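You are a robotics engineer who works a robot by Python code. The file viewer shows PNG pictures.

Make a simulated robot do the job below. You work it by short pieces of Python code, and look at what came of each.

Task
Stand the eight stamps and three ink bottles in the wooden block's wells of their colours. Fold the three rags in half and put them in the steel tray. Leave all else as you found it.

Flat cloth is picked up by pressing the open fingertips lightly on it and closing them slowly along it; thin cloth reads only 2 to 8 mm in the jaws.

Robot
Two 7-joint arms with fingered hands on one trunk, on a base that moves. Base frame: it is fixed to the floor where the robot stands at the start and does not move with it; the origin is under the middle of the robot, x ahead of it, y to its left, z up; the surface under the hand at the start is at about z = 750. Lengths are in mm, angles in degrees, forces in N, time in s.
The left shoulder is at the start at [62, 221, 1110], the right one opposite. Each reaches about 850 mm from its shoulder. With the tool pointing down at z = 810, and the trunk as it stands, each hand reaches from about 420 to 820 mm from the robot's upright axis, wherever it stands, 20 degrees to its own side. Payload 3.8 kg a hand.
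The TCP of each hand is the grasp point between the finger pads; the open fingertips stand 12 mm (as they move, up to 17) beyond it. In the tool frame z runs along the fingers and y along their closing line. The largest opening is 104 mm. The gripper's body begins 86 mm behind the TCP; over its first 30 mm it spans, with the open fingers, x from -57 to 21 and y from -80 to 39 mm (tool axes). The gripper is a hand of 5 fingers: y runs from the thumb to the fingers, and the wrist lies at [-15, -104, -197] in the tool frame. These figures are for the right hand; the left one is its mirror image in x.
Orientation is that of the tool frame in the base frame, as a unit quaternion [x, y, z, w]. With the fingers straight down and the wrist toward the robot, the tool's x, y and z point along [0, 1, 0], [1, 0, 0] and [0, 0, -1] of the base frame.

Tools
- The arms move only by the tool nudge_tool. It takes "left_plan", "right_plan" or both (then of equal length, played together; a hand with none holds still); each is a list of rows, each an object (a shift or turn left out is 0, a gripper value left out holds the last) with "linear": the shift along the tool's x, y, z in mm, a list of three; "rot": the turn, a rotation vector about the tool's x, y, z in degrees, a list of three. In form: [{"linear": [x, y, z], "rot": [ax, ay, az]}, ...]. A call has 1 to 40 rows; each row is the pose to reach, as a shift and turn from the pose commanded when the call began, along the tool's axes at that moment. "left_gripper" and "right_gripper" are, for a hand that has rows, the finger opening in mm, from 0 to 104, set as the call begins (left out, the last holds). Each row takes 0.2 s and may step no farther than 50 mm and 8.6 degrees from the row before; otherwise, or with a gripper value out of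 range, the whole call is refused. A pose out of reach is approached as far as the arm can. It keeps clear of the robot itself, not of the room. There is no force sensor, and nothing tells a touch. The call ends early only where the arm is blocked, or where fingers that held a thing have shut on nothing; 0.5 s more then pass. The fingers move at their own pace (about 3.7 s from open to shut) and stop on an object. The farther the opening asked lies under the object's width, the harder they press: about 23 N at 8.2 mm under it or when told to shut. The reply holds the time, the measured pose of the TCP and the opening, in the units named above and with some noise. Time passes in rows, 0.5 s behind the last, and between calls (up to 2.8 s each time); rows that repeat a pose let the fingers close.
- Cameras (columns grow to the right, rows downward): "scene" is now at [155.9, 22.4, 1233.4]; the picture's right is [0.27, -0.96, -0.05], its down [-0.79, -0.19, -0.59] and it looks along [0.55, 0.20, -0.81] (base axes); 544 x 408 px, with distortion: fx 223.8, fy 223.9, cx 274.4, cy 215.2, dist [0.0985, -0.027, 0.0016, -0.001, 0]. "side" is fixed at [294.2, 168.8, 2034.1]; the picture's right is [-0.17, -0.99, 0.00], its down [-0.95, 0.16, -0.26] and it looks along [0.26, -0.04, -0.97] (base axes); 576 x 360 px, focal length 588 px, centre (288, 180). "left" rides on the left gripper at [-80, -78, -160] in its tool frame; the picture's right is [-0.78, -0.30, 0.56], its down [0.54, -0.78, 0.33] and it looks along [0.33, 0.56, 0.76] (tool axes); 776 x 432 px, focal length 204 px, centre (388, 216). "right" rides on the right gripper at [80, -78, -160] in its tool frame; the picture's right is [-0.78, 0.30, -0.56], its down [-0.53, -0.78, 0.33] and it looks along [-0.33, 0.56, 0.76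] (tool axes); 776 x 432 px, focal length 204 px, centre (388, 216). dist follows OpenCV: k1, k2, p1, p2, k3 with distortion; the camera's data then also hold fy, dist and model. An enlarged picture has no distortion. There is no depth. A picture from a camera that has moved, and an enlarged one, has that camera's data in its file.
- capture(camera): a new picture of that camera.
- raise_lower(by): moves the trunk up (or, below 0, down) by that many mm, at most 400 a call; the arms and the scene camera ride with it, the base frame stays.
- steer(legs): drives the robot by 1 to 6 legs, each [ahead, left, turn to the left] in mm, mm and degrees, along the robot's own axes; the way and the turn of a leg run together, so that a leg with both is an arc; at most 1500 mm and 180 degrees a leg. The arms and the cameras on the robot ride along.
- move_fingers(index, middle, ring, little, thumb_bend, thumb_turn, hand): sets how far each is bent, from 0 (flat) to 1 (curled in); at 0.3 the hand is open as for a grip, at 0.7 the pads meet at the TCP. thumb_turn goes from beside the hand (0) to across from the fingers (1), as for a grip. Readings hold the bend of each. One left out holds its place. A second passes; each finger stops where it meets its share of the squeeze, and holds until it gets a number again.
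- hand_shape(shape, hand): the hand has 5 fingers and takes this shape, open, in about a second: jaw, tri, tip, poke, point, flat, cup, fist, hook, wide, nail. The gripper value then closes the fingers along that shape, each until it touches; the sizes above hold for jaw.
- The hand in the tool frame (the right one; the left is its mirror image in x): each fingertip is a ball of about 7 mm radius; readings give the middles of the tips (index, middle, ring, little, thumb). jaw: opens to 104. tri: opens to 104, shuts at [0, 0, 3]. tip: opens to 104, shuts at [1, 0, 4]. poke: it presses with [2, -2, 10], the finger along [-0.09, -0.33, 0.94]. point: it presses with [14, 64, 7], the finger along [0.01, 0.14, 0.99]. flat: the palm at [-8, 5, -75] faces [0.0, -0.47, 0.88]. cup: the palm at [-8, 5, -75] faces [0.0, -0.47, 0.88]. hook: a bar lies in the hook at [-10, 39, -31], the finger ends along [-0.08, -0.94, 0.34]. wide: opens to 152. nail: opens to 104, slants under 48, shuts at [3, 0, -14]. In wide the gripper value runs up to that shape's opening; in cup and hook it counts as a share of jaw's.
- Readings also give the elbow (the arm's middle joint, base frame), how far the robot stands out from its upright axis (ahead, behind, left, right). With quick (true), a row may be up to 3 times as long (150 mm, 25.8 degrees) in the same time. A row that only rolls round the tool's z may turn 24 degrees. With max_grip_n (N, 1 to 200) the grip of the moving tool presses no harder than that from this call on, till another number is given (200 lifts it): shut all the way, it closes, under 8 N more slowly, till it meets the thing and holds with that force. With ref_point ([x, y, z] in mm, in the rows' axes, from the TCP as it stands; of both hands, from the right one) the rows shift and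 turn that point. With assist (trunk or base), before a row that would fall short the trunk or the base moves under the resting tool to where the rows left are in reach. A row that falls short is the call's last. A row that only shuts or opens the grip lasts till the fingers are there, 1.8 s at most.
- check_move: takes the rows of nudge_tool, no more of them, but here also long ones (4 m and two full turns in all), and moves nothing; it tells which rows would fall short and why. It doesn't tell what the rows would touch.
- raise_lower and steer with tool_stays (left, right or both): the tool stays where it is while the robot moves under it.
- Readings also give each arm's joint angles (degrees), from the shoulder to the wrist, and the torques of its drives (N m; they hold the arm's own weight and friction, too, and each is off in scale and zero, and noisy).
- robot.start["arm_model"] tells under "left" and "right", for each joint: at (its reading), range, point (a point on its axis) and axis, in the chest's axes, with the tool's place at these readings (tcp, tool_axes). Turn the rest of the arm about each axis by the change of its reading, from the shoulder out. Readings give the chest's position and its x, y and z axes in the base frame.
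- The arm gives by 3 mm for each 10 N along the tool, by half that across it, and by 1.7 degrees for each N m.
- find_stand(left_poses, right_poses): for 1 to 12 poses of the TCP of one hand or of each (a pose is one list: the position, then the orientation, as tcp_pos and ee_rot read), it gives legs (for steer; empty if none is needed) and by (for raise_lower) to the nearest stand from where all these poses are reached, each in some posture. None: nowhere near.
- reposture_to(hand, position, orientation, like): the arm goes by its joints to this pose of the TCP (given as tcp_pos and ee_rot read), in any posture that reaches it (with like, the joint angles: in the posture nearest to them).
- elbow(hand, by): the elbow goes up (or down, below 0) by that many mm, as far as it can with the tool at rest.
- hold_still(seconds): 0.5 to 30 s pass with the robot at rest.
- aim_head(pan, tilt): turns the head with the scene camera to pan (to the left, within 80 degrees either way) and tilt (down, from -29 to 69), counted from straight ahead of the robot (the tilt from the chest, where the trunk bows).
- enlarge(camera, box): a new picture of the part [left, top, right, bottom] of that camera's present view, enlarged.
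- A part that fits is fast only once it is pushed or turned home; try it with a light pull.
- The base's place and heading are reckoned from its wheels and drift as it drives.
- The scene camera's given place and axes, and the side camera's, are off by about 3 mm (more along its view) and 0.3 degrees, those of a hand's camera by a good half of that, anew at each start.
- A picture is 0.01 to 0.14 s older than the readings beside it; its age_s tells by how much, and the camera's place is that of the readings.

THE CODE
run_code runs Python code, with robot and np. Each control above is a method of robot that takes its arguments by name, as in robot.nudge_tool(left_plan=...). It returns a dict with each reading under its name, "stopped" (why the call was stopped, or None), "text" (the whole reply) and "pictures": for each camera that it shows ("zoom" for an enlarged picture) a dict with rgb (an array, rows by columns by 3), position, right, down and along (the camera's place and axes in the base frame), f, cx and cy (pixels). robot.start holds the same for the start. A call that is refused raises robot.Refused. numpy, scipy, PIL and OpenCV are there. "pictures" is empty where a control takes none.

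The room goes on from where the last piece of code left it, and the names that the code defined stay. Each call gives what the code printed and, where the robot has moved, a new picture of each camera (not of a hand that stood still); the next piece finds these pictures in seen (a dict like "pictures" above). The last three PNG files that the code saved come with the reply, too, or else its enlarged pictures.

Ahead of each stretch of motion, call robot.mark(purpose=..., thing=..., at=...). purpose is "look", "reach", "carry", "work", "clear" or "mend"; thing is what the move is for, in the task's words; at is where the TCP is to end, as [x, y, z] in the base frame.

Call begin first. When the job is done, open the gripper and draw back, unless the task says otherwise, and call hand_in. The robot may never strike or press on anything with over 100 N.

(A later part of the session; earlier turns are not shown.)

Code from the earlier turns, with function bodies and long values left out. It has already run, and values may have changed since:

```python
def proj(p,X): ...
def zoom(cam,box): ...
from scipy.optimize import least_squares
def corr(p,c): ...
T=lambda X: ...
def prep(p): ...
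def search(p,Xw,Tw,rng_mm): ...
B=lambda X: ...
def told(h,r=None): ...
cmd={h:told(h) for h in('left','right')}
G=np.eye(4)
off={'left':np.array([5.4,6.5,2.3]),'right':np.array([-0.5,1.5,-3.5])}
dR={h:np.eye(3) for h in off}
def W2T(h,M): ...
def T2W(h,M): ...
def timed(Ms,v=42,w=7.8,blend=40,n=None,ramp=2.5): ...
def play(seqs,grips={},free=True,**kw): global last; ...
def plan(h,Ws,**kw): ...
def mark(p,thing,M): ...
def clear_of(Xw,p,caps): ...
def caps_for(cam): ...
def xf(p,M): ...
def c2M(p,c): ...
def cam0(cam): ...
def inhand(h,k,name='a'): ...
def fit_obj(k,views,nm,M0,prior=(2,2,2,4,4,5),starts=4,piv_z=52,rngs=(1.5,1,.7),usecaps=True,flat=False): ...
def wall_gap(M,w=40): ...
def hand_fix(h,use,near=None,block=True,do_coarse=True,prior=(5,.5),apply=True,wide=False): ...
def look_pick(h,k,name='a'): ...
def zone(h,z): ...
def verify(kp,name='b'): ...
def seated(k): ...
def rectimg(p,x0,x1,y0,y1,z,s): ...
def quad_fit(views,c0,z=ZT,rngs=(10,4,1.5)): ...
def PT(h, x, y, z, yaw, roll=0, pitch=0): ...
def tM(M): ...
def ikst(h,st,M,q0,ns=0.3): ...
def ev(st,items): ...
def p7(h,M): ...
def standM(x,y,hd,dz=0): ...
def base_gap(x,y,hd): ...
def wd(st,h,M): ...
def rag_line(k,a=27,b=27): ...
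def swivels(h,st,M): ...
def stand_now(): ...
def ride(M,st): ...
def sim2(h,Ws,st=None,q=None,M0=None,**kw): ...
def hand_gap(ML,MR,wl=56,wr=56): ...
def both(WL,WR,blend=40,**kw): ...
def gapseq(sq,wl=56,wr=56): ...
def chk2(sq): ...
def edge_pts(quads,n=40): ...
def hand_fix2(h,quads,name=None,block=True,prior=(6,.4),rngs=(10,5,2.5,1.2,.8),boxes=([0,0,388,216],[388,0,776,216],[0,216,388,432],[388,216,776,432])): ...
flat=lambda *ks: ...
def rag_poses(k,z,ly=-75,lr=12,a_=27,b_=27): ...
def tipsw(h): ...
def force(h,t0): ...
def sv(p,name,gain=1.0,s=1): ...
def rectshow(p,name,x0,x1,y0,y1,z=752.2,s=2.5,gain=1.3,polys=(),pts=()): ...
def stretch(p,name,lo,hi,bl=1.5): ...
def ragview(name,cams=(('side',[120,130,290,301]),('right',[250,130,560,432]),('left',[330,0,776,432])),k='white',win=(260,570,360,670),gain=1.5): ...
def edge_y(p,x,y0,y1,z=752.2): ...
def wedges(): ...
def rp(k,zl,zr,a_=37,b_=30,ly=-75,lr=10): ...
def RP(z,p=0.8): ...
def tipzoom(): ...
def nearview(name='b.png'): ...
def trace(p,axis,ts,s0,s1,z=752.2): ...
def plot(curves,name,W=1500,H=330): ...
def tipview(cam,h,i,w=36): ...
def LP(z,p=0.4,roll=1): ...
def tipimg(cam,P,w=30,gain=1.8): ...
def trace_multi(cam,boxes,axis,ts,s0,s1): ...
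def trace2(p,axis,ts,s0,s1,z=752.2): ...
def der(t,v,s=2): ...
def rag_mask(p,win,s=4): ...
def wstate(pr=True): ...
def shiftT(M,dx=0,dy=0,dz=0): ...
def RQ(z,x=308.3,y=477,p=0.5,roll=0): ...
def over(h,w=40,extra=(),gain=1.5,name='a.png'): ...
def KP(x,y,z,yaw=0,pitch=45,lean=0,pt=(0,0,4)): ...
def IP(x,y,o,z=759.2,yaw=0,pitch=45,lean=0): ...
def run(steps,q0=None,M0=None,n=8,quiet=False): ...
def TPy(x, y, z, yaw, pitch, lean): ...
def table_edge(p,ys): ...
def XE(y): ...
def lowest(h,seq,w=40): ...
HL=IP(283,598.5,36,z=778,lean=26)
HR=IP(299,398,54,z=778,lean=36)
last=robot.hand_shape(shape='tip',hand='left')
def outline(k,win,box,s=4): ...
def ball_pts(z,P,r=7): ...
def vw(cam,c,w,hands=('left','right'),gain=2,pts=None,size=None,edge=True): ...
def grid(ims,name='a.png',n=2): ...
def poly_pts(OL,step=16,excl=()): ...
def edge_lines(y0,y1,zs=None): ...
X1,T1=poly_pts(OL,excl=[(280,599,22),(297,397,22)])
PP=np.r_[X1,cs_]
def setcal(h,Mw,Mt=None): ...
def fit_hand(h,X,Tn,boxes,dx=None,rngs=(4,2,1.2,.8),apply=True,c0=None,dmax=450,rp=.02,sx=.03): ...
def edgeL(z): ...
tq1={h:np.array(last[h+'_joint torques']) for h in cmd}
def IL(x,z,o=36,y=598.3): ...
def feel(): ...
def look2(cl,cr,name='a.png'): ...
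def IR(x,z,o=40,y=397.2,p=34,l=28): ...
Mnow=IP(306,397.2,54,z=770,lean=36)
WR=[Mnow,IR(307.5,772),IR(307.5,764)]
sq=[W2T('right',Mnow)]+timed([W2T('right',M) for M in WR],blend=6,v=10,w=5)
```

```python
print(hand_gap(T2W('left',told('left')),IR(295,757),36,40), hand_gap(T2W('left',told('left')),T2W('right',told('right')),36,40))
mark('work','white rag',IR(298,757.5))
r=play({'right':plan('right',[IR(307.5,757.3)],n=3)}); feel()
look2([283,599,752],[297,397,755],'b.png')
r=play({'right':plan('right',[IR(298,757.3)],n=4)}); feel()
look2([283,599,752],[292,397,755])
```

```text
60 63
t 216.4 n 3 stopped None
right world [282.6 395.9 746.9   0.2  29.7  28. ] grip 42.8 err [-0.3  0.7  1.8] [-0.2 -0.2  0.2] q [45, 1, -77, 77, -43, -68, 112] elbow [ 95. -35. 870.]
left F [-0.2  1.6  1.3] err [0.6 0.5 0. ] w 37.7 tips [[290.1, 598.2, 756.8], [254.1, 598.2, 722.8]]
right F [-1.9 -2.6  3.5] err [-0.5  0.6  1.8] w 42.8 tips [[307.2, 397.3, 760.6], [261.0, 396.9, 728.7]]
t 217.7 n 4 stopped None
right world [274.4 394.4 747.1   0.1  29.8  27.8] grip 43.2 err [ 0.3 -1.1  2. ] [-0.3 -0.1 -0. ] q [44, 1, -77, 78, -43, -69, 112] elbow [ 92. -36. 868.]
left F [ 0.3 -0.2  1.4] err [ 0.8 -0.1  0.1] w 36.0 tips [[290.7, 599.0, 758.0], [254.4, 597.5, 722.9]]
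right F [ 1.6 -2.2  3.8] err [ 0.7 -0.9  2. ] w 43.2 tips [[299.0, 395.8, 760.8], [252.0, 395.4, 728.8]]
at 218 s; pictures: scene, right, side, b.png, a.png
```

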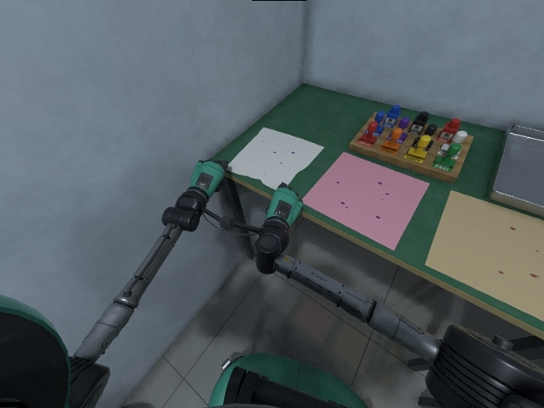

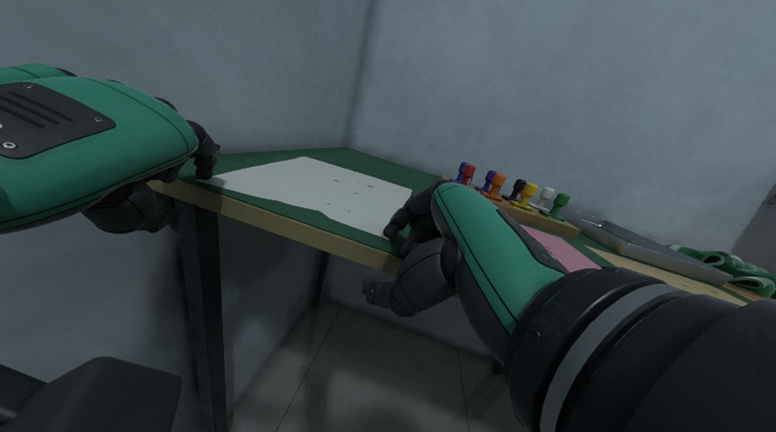

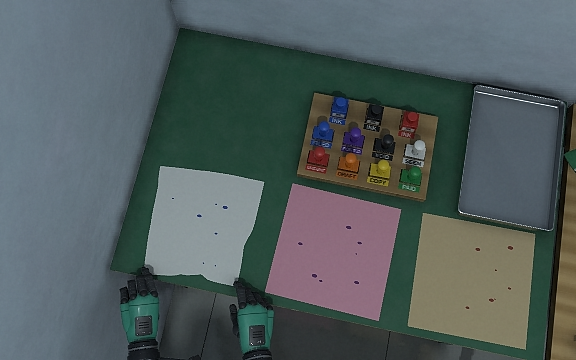

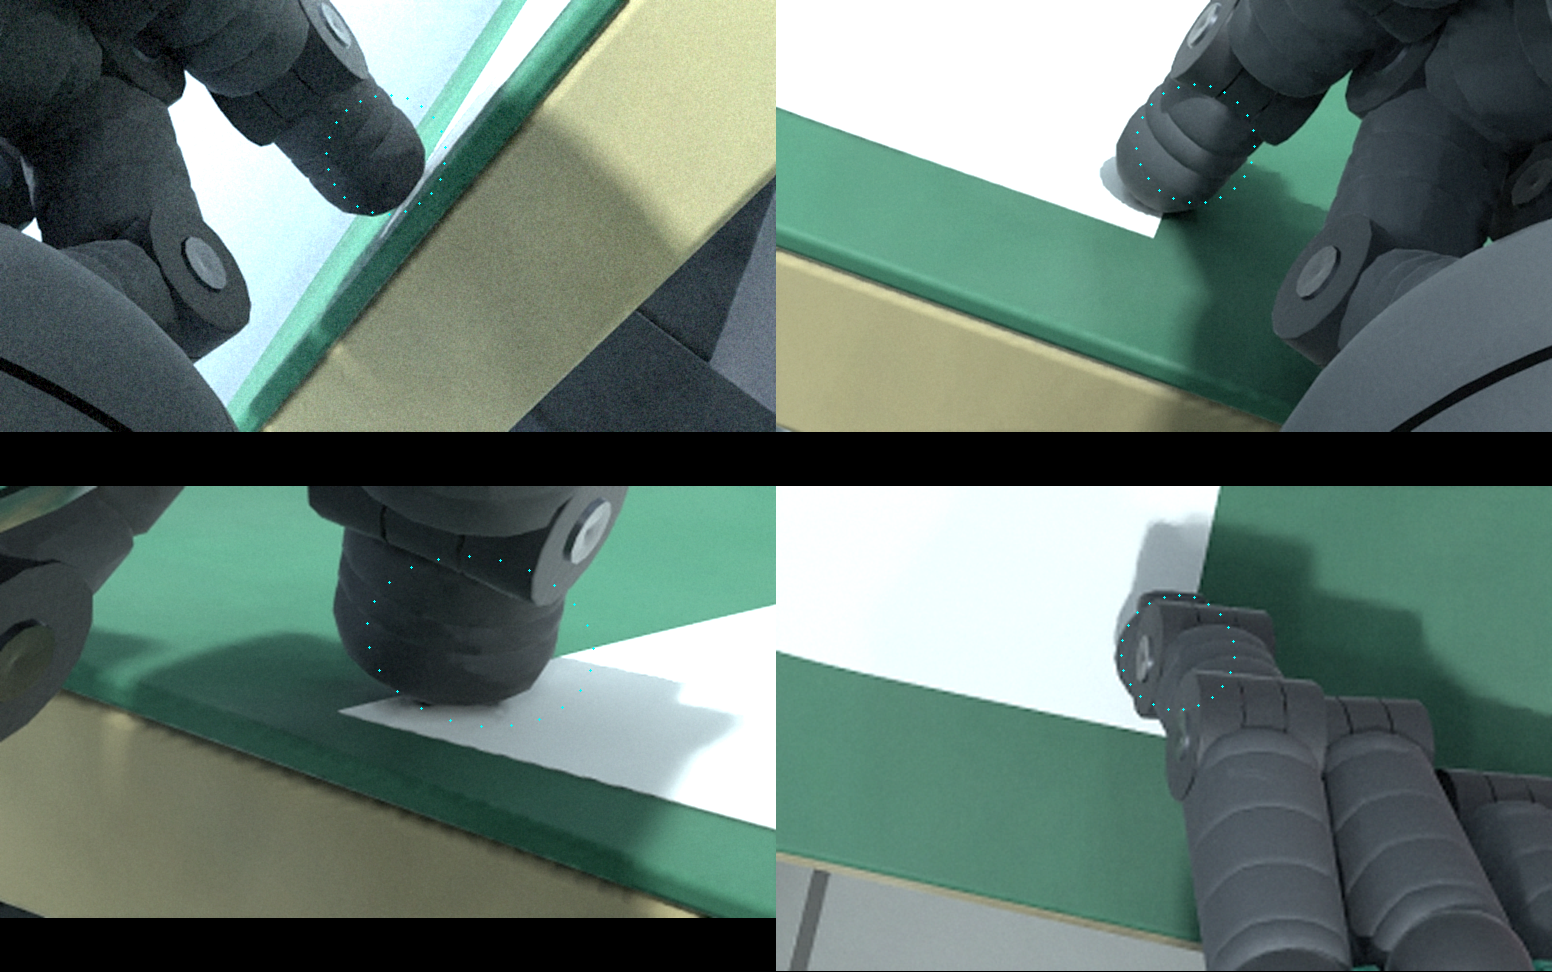

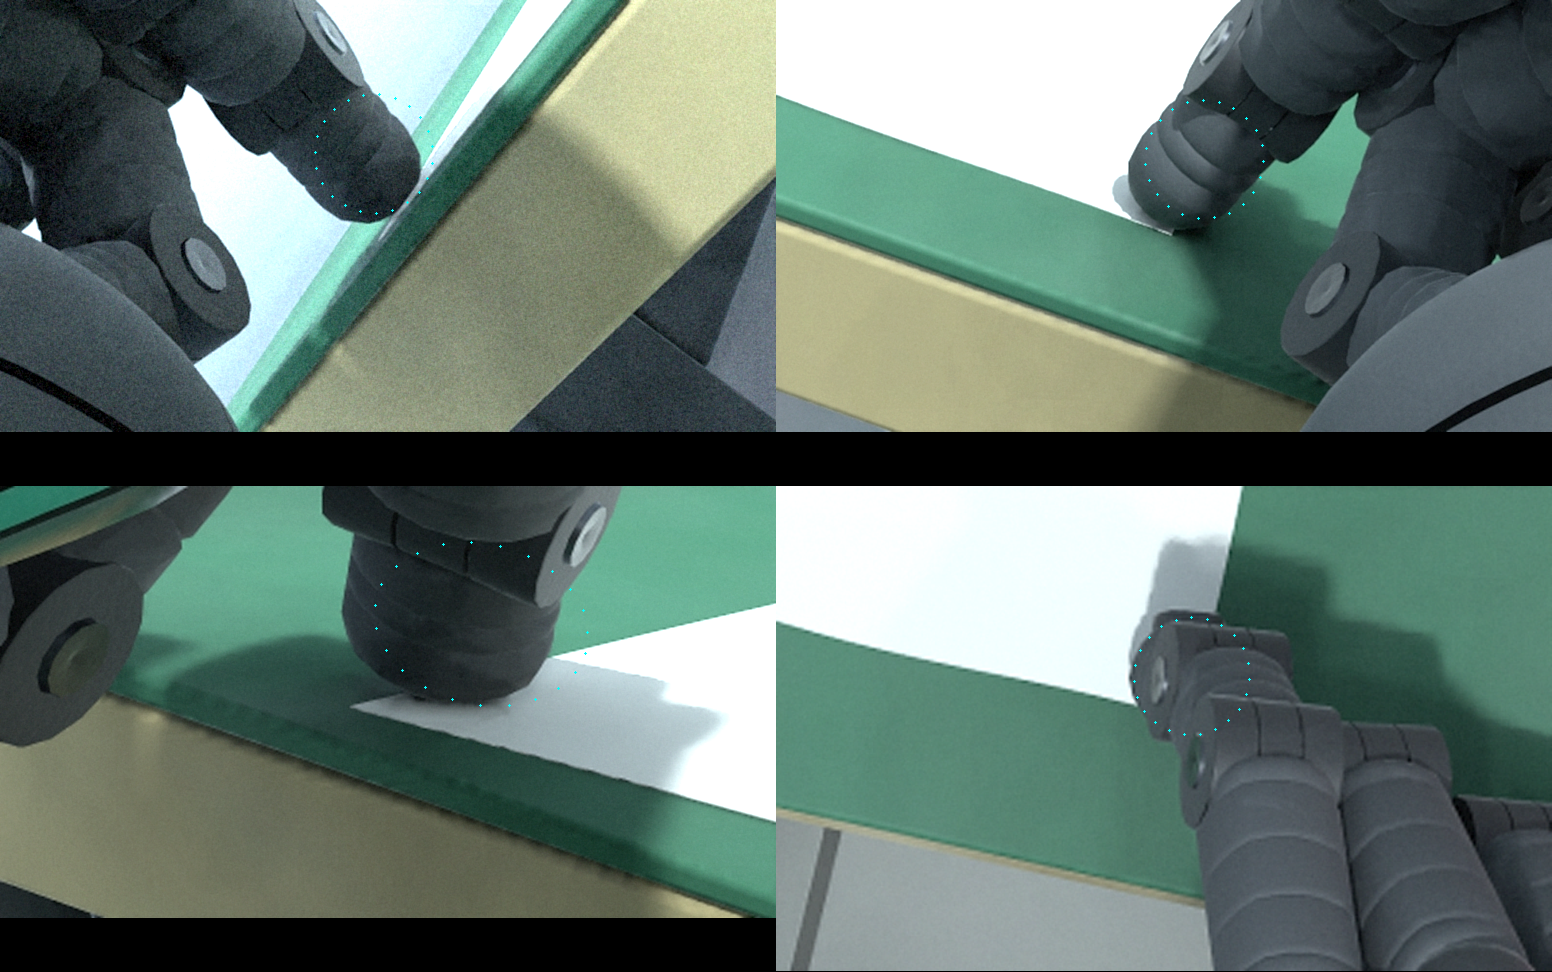

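```python
def near_x(y,cam='side',box=[150,255,260,324]):
    p=xf(zoom(cam,box),cam0(cam)); return [round(float(a),1) for a in trace2(p,'y',y,276,310)]
print(near_x([410,415,425,440,560,575,585]))
r=play({'right':plan('right',[IR(290,757.6,y=397.8)],n=4)}); feel()
print(near_x([410,415,425,440,560,575,585]))
look2([283,599,752],[286,397,755])
```

```text
[294.9, 295.0, 294.8, 295.2, 285.6, 283.6, 285.2]
t 219.0 n 4 stopped None
right world [266.6 395.2 747.6   0.1  29.8  27.9] grip 42.2 err [ 0.7 -1.   2.2] [-0.2 -0.3  0. ] q [43, 0, -78, 79, -44, -70, 112] elbow [ 89. -35. 866.]
left F [-1.2  1.2  2.4] err [0.6 0.  0.4] w 35.4 tips [[290.6, 599.2, 758.3], [254.2, 597.7, 723.2]]
right F [ 3.3 -1.2  3.8] err [ 1.  -0.7  2.2] w 42.2 tips [[290.7, 397.4, 760.1], [244.3, 396.2, 729.2]]
[287.8, 288.0, 288.3, 288.9, 284.2, 282.8, 300.6]
at 219 s; pictures: scene, right, side, a.png
```

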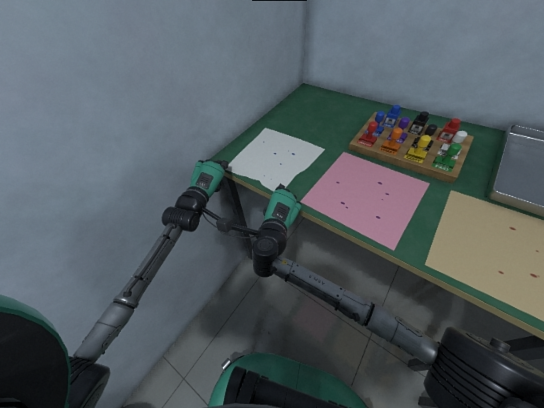

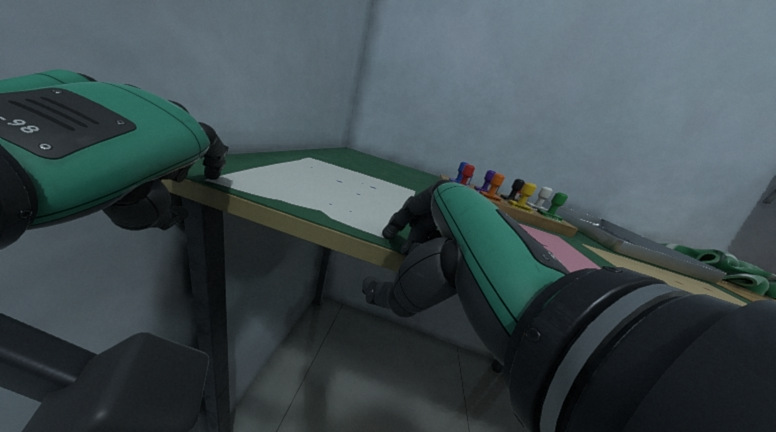

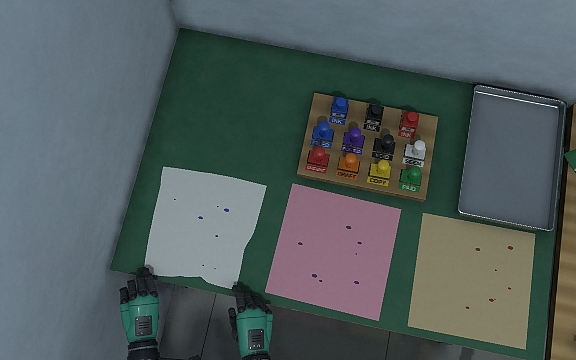

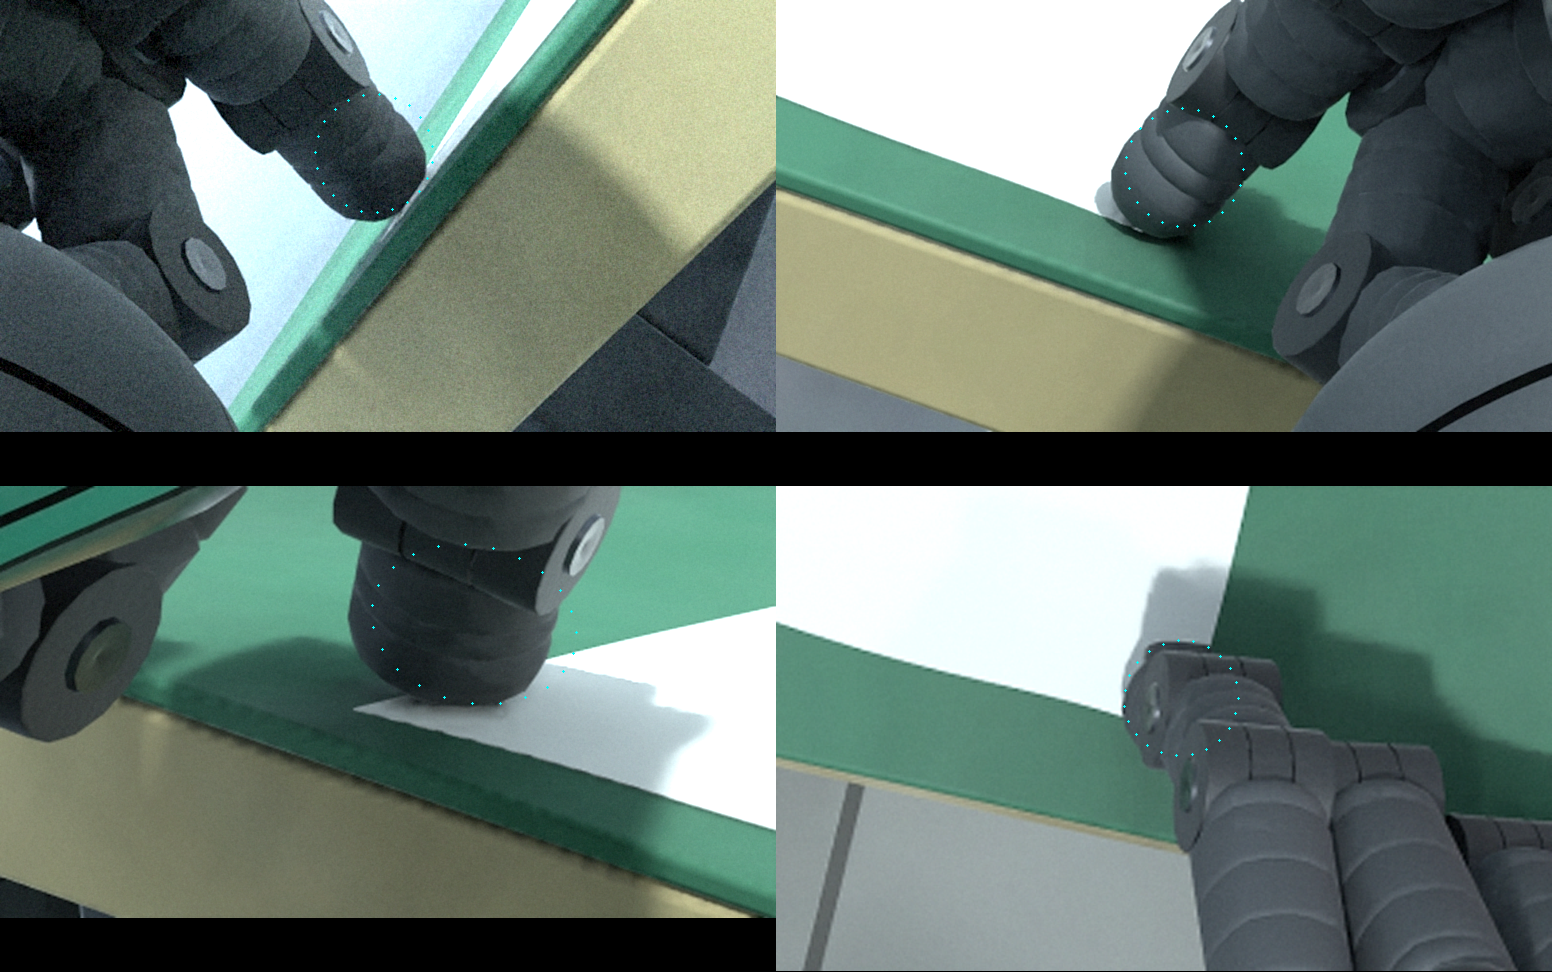

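```python
def CL(x,z,y=598.3,p=45): return KP(x,y,z,0,p,26)
def CR(x,z,y=398.3,p=34): return KP(x,y,z,0,p,28)
for h in cmd:
    V=T2W(h,cmd[h]); print(h,T(V[:3,:3]@[0,0,4]+V[:3,3]).round(1))
r=play({'left':[cmd['left']]*2,'right':[cmd['right']]*2},{'left':0,'right':0},max_grip_n=4); feel()
for h in cmd: print(last[h+'_fingertips'])
print(near_x([410,415,425,440,560,575,585]))
look2([280,599,750],[282,397,750])
```

```text
left [272.3 598.3 739.8]
right [267.6 397.8 742.5]
t 224.0 n 2 stopped None
left world [270.2 596.2 743.2  -0.2  39.6  26.1] grip 12.9 err [ 0.2 -0.5  0.8] [ 0.1 -0.2 -0. ] q [6, 21, 2, 93, 18, -2, -16] elbow [-235.  404.  836.]
right world [265.9 395.5 747.9   0.1  29.8  27.9] grip 16.7 err [ 0.1 -0.5  2.5] [-0.2 -0.3  0. ] q [43, 0, -78, 79, -44, -70, 112] elbow [ 89. -35. 866.]
left F [ 0.3 -0.1  3. ] err [ 0.4 -0.4  0.8] w 12.9 tips [[288.7, 598.1, 757.6], [270.7, 597.6, 740.9]]
right F [ 1.7 -1.5  3.6] err [ 0.3 -0.4  2.5] w 16.7 tips [[290.0, 397.6, 760.4], [268.2, 396.6, 748.8]]
[[0.5, 23.3, 3.5], [8.5, -2.8, -55.4], [25.0, -6.1, -63.2], [36.4, -6.2, -67.7], [0.4, -1.2, 2.4]]
[[0.3, 26.9, 3.9], [-8.4, -3.0, -54.4], [-24.8, -5.5, -62.5], [-35.5, -7.2, -66.7], [0.7, 2.4, 1.1]]
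[287.6, 287.8, 287.9, 288.7, 283.9, 282.8, 284.3]
at 224 s; pictures: scene, right, left, side, a.png
```

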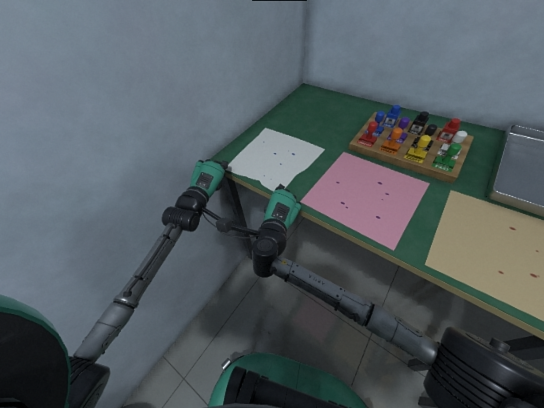

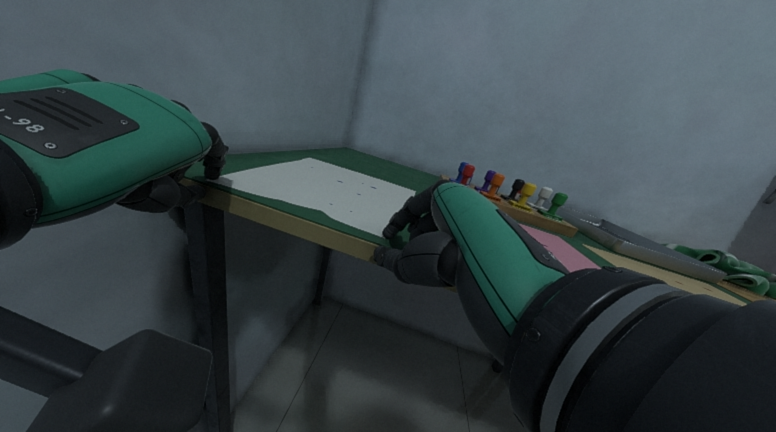

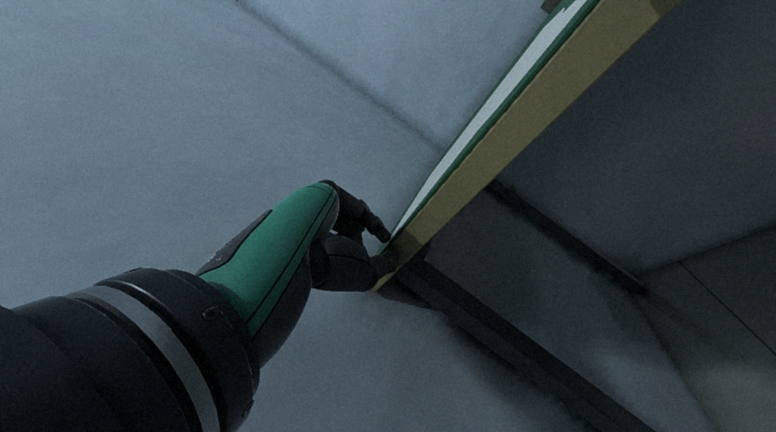

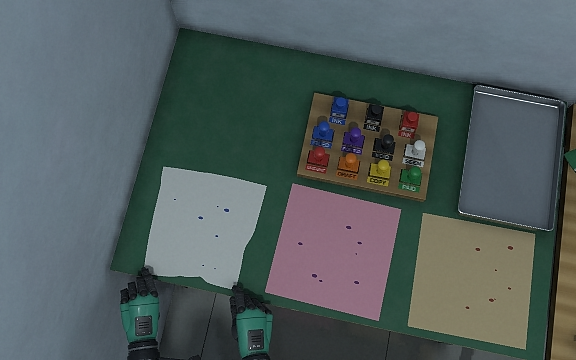

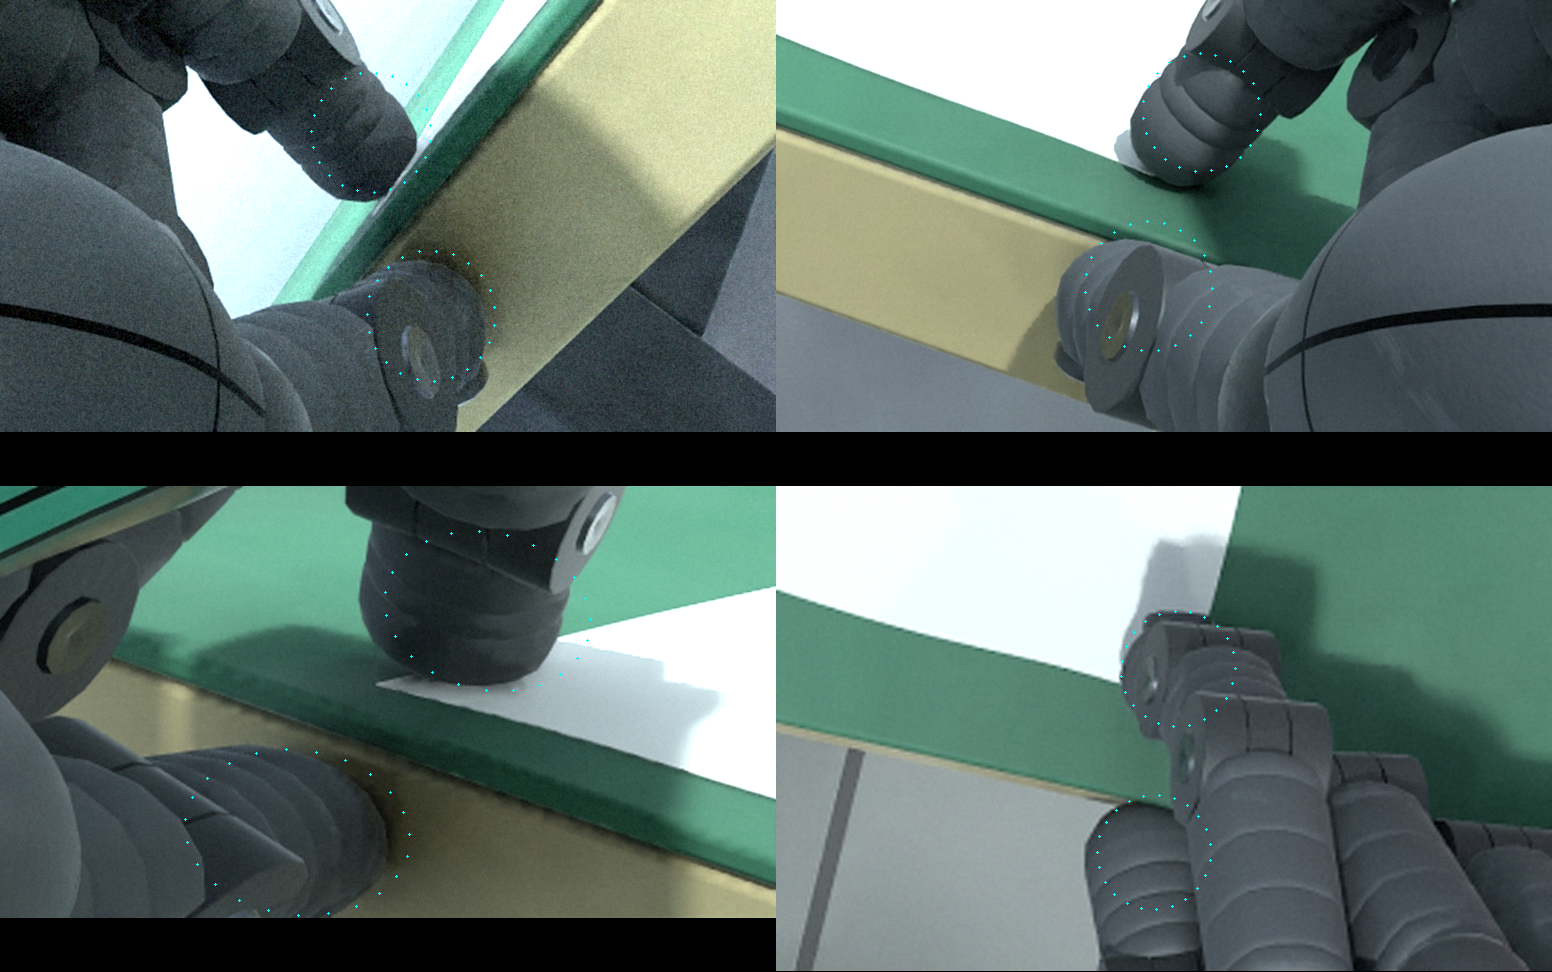

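```python
def stage(t):
    ML=CL(272.3+2*t,739.8+14.7*t); MR=CR(267.6+4.4*t,742.5+12*t,398.6+.6*t,34+8*t)
    r=play({'left':plan('left',[ML],n=6,ramp=1),'right':plan('right',[MR],n=6,ramp=1)}); feel()
    for h in cmd: print(last[h+'_fingertips'][0],last[h+'_fingertips'][4])
    print(near_x([410,415,425,440,560,575,585]))
stage(.36)
look2([278,599,752],[280,398,752])
```

```text
t 226.3 n 6 stopped None
left world [269.4 596.2 748.7  -0.1  39.3  26.1] grip 10.5 err [-1.1  0.   1. ] [0.1 0.1 0. ] q [6, 21, 3, 94, 18, -4, -16] elbow [-236.  403.  836.]
right world [266.1 396.5 750.3  -0.   32.1  27.9] grip 12.6 err [-1.  -0.   0.7] [-0.1 -0.1 -0.1] q [43, 0, -79, 78, -47, -70, 113] elbow [ 88. -33. 866.]
left F [ 0.   1.4 -0.2] err [-1.1 -0.4  1. ] w 10.5 tips [[283.6, 596.6, 757.5], [270.2, 597.2, 746.3]]
right F [-0.3 -0.1 -0.8] err [-0.9 -0.4  0.7] w 12.6 tips [[283.8, 397.8, 761.1], [267.4, 397.7, 749.7]]
[-1.3, 16.3, 3.6] [-0.1, -1.1, 2.5]
[0.2, 20.6, 2.4] [0.4, 0.6, 1.7]
[284.3, 284.6, 285.0, 285.9, 282.5, 281.2, nan]
at 228 s; pictures: scene, right, left, side, a.png
```

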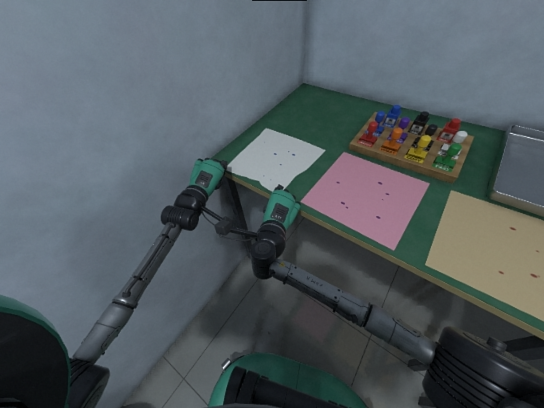

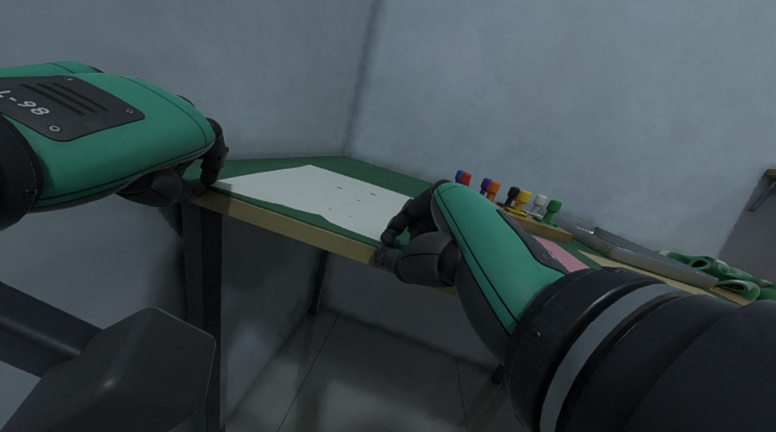

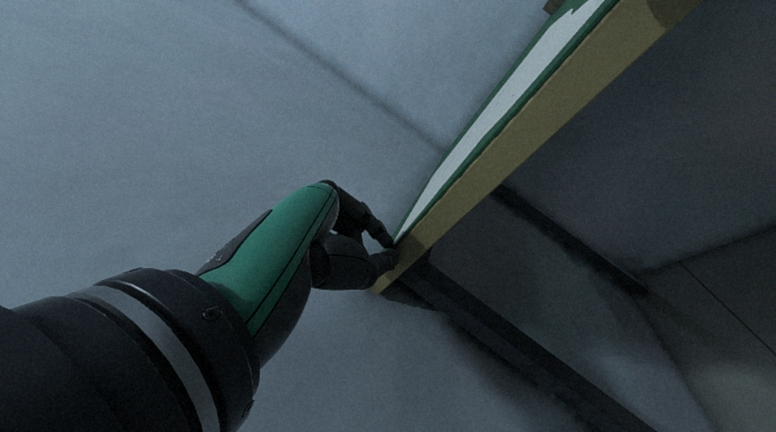

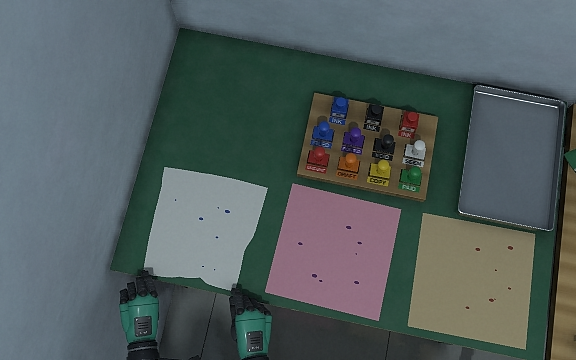

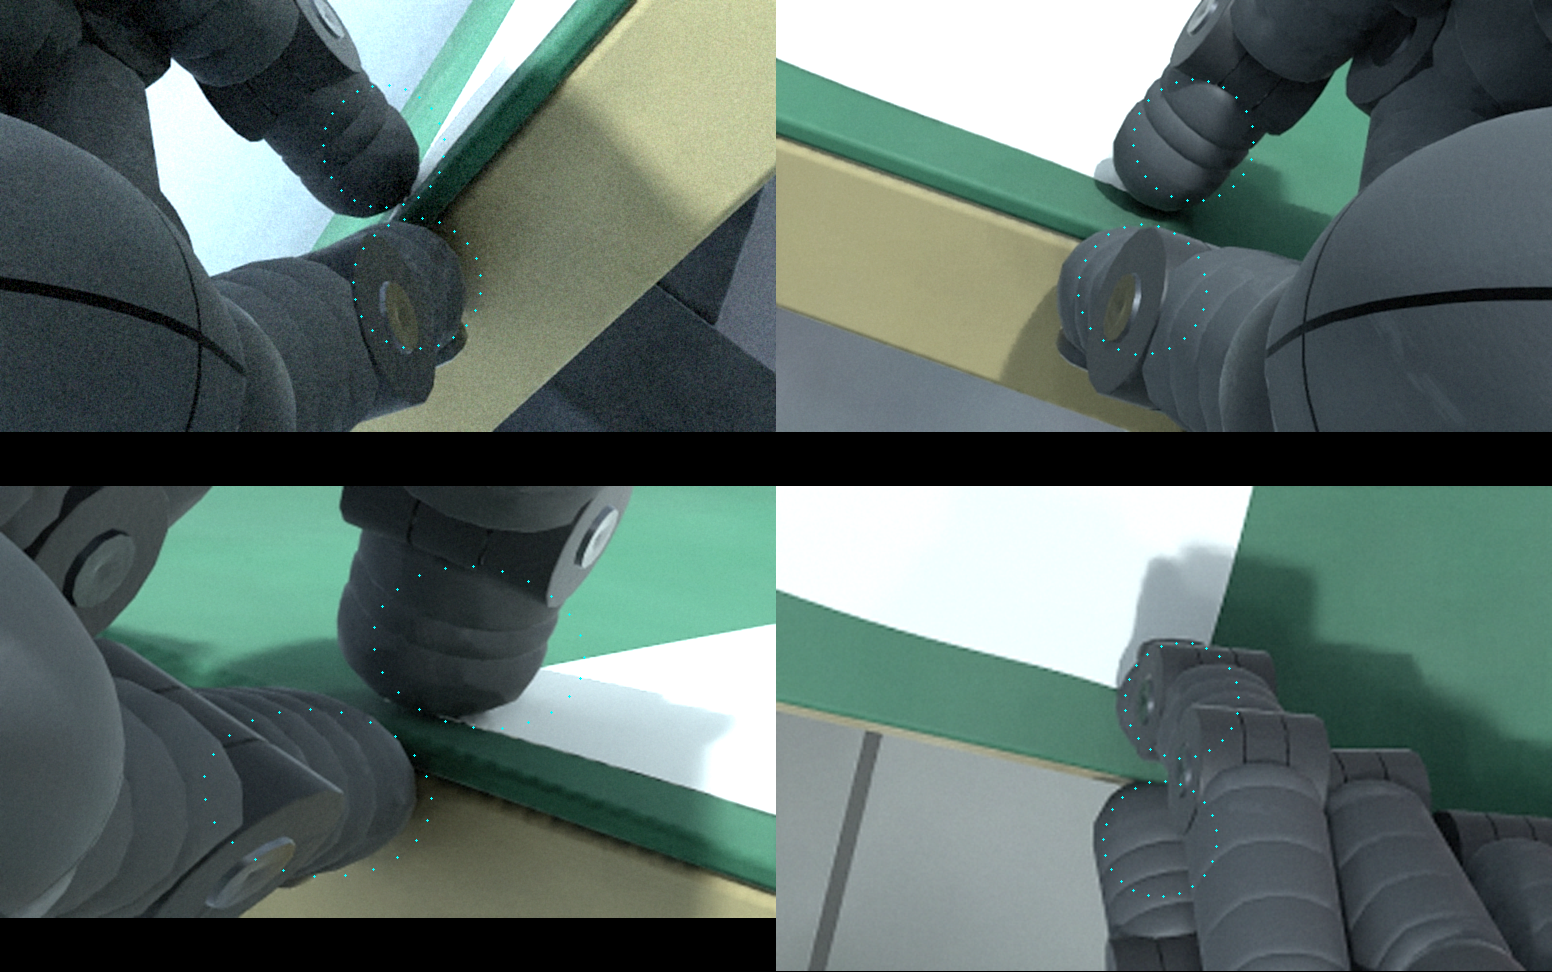

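```python
ML1=CL(273.0-5,745.1-.8,599.3)
def IR(x,z,o=24,y=398.0,p=40,l=28): return IP(x,y,o,z=z,pitch=p,lean=l)
WR=[IR(284,766),IR(293,766),IR(293,757.8)]
sR=timed([cmd['right']]+[W2T('right',M) for M in WR],blend=3,n=10,ramp=1)
mark('mend','white rag',WR[-1])
r=play({'left':plan('left',[ML1],n=10,ramp=2),'right':sR},{'right':24}); feel()
for h in cmd: print(last[h+'_fingertips'][0],last[h+'_fingertips'][4])
print(near_x([410,415,425,440,560,575,585]))
look2([276,599,752],[284,398,752])
```

```text
t 231.1 n 10 stopped stopped in row 10 (left hand): the held thing left the tool; the commanded pose is now the measured one
left world [265.4 596.5 750.8  -0.1  39.6  26. ] grip 0.0 err [-0.4 -1.   3.9] [ 0.  -0.1 -0.1] q [5, 22, 3, 95, 18, -4, -16] elbow [-240.  404.  836.]
right world [275.5 396.1 750.1  -0.1  34.7  27.9] grip 25.2 err [-0.6  0.2  1.9] [-0.   0.  -0.1] q [45, 0, -80, 76, -49, -70, 116] elbow [ 92. -31. 870.]
clock: 231.1
left_tcp_pos: [468.6, 465.8, 753.2]
left_ee_rot: [0.693, 0.577, 0.389, 0.19]
left_grip_width: 0.0
left_shape: tip
left_bend: [0.65, 0.96, 0.99, 1.0, 0.32, 1.0]
left_fingertips: [[-1.0, 12.3, 4.3], [9.7, -1.2, -52.0], [24.0, -6.8, -60.8], [36.2, -8.2, -65.9], [-0.2, 3.9, 2.1]]
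left_joint angles: [4.7, 21.5, 3.0, 94.9, 18.5, -3.8, -15.6]
left_joint torques: [4.77, 6.55, 2.68, 4.46, -0.11, 0.54, 0.04]
left_elbow: [-76.0, 464.1, 836.0]
right_tcp_pos: [401.2, 272.1, 744.8]
right_ee_rot: [0.706, 0.584, 0.375, 0.141]
right_grip_width: 25.2
right_shape: tip
right_bend: [0.6, 0.93, 0.95, 0.96, 0.62, 1.0]
right_fingertips: [[0.4, 20.3, 4.5], [-8.3, -3.7, -47.5], [-25.6, -7.1, -56.2], [-36
left F [1.3 1.4 2.8] err [0. 0. 0.] w 0.0 tips [[277.2, 597.4, 756.4], [269.6, 597.2, 752.1]]
right F [ 0.6 -0.5  1.4] err [0. 0. 0.] w 25.2 tips [[293.5, 398.6, 760.3], [262.0, 398.2, 734.8]]
[-1.0, 12.3, 4.3] [-0.2, 3.9, 2.1]
[0.4, 20.3, 4.5] [0.4, -20.2, 3.7]
[284.4, 284.6, 285.0, 286.0, 282.5, 281.3, 290.0]
at 231 s; pictures: scene, right, left, side, a.png
```

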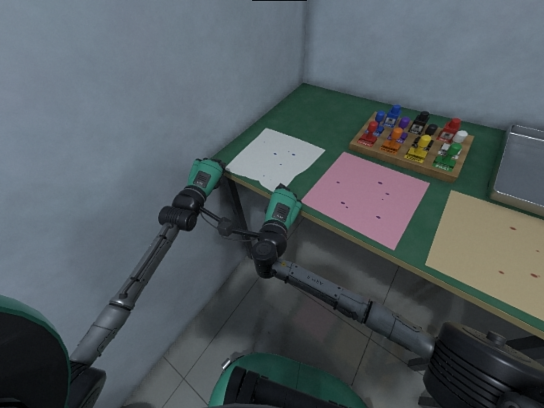

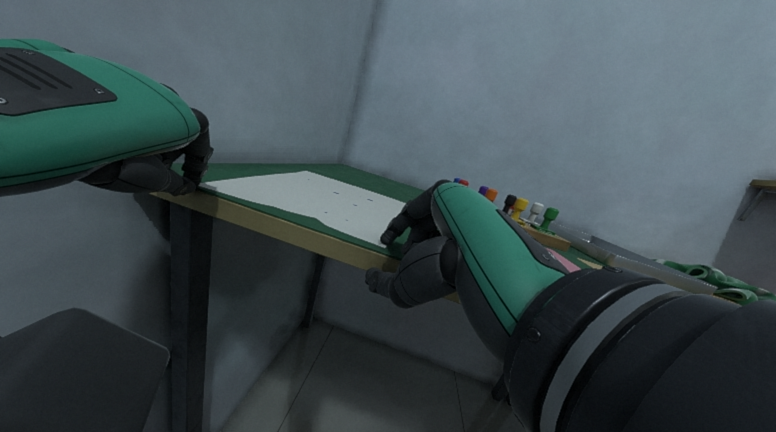

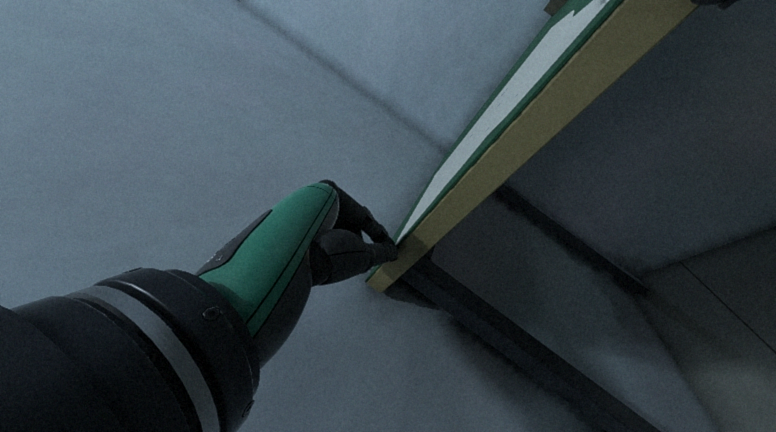

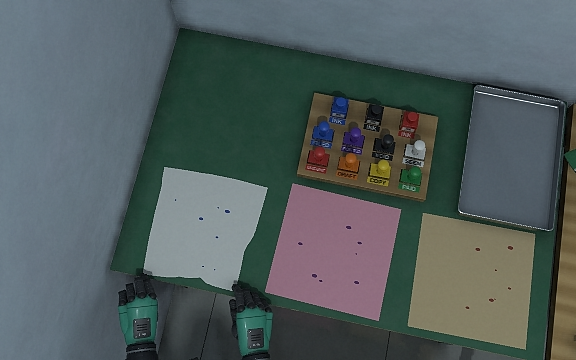

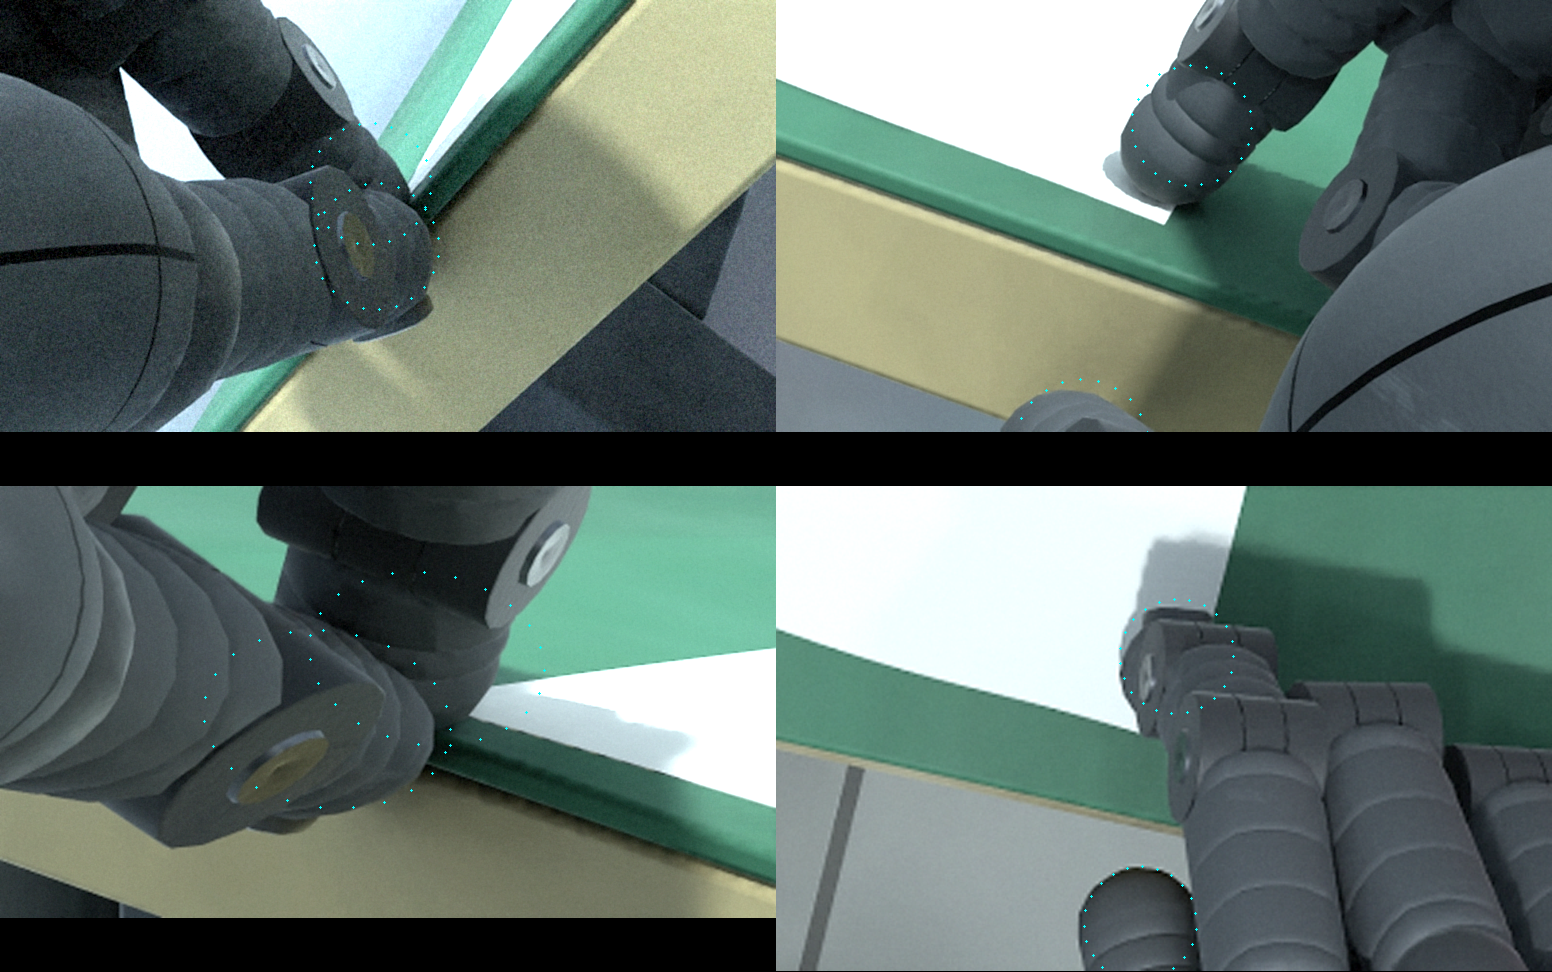

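```python
def IL(x,z,o=24,y=590,p=42,l=26): return IP(x,y,o,z=z,pitch=p,lean=l)
WL=[IL(277,764,y=597),IL(290.5,764),IL(290.5,757.0)]; WR=[IR(293,764,y=399),IR(294,764,y=408),IR(294,758.2,y=408)]
sq={h:timed([cmd[h]]+[W2T(h,M) for M in W],blend=3,n=10,ramp=1) for h,W in (('left',WL),('right',WR))}
mark('mend','white rag',WR[-1])
r=play(sq,{'left':24,'right':24}); feel(); print(near_x([420,425,440,560,575,580]))
look2([280,596,752],[286,402,752],'b.png')
r=play({'left':plan('left',[IL(283.5,757.0)],n=4),'right':plan('right',[IR(285,758.2,y=408.5)],n=4)}); feel(); print(near_x([420,425,440,560,575,580]))
look2([277,596,752],[280,402,752])
```

```text
t 233.4 n 10 stopped None
left world [273.8 588.5 747.2  -0.   37.   26.2] grip 24.1 err [-0.1  0.4  0.2] [ 0.1 -0.1  0.1] q [6, 19, 3, 95, 16, -9, -17] elbow [-229.  396.  832.]
right world [276.6 406.2 749.6  -0.1  34.8  27.8] grip 24.1 err [-0.5  0.3  1. ] [-0.1 -0.1 -0.2] q [48, -2, -84, 72, -46, -72, 118] elbow [100. -18. 879.]
left F [-0.   0.6  2. ] err [-0.2  0.3  0.2] w 24.1 tips [[291.0, 590.9, 758.4], [260.6, 590.1, 731.9]]
right F [-2.3 -4.   4.1] err [-0.5  0.1  1. ] w 24.1 tips [[294.0, 408.1, 759.3], [263.2, 408.3, 734.3]]
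[285.2, 285.3, 286.3, 282.5, 289.0, 287.7]
t 234.7 n 4 stopped None
left world [267.8 588.6 746.4  -0.   37.   26.2] grip 23.5 err [ 0.8  0.  -0.6] [ 0.1 -0.1  0.1] q [5, 20, 3, 96, 17, -8, -16] elbow [-236.  397.  833.]
right world [269.4 406.8 749.5  -0.2  34.9  27.7] grip 22.8 err [ 1.2 -0.2  0.9] [-0.2 -0.1 -0.3] q [50, -2, -87, 73, -43, -74, 119] elbow [106. -15. 885.]
left F [0.1 1.  2.7] err [ 0.8  0.3 -0.6] w 23.5 tips [[285.0, 590.9, 757.6], [254.6, 590.1, 731.1]]
right F [ 0.3 -2.3  3.6] err [1.2 0.2 0.9] w 22.8 tips [[288.3, 408.4, 759.6], [256.0, 409.0, 734.2]]
[281.7, 281.9, 283.2, 282.1, 282.2, 281.0]
at 235 s; pictures: scene, right, left, side, b.png, a.png
```

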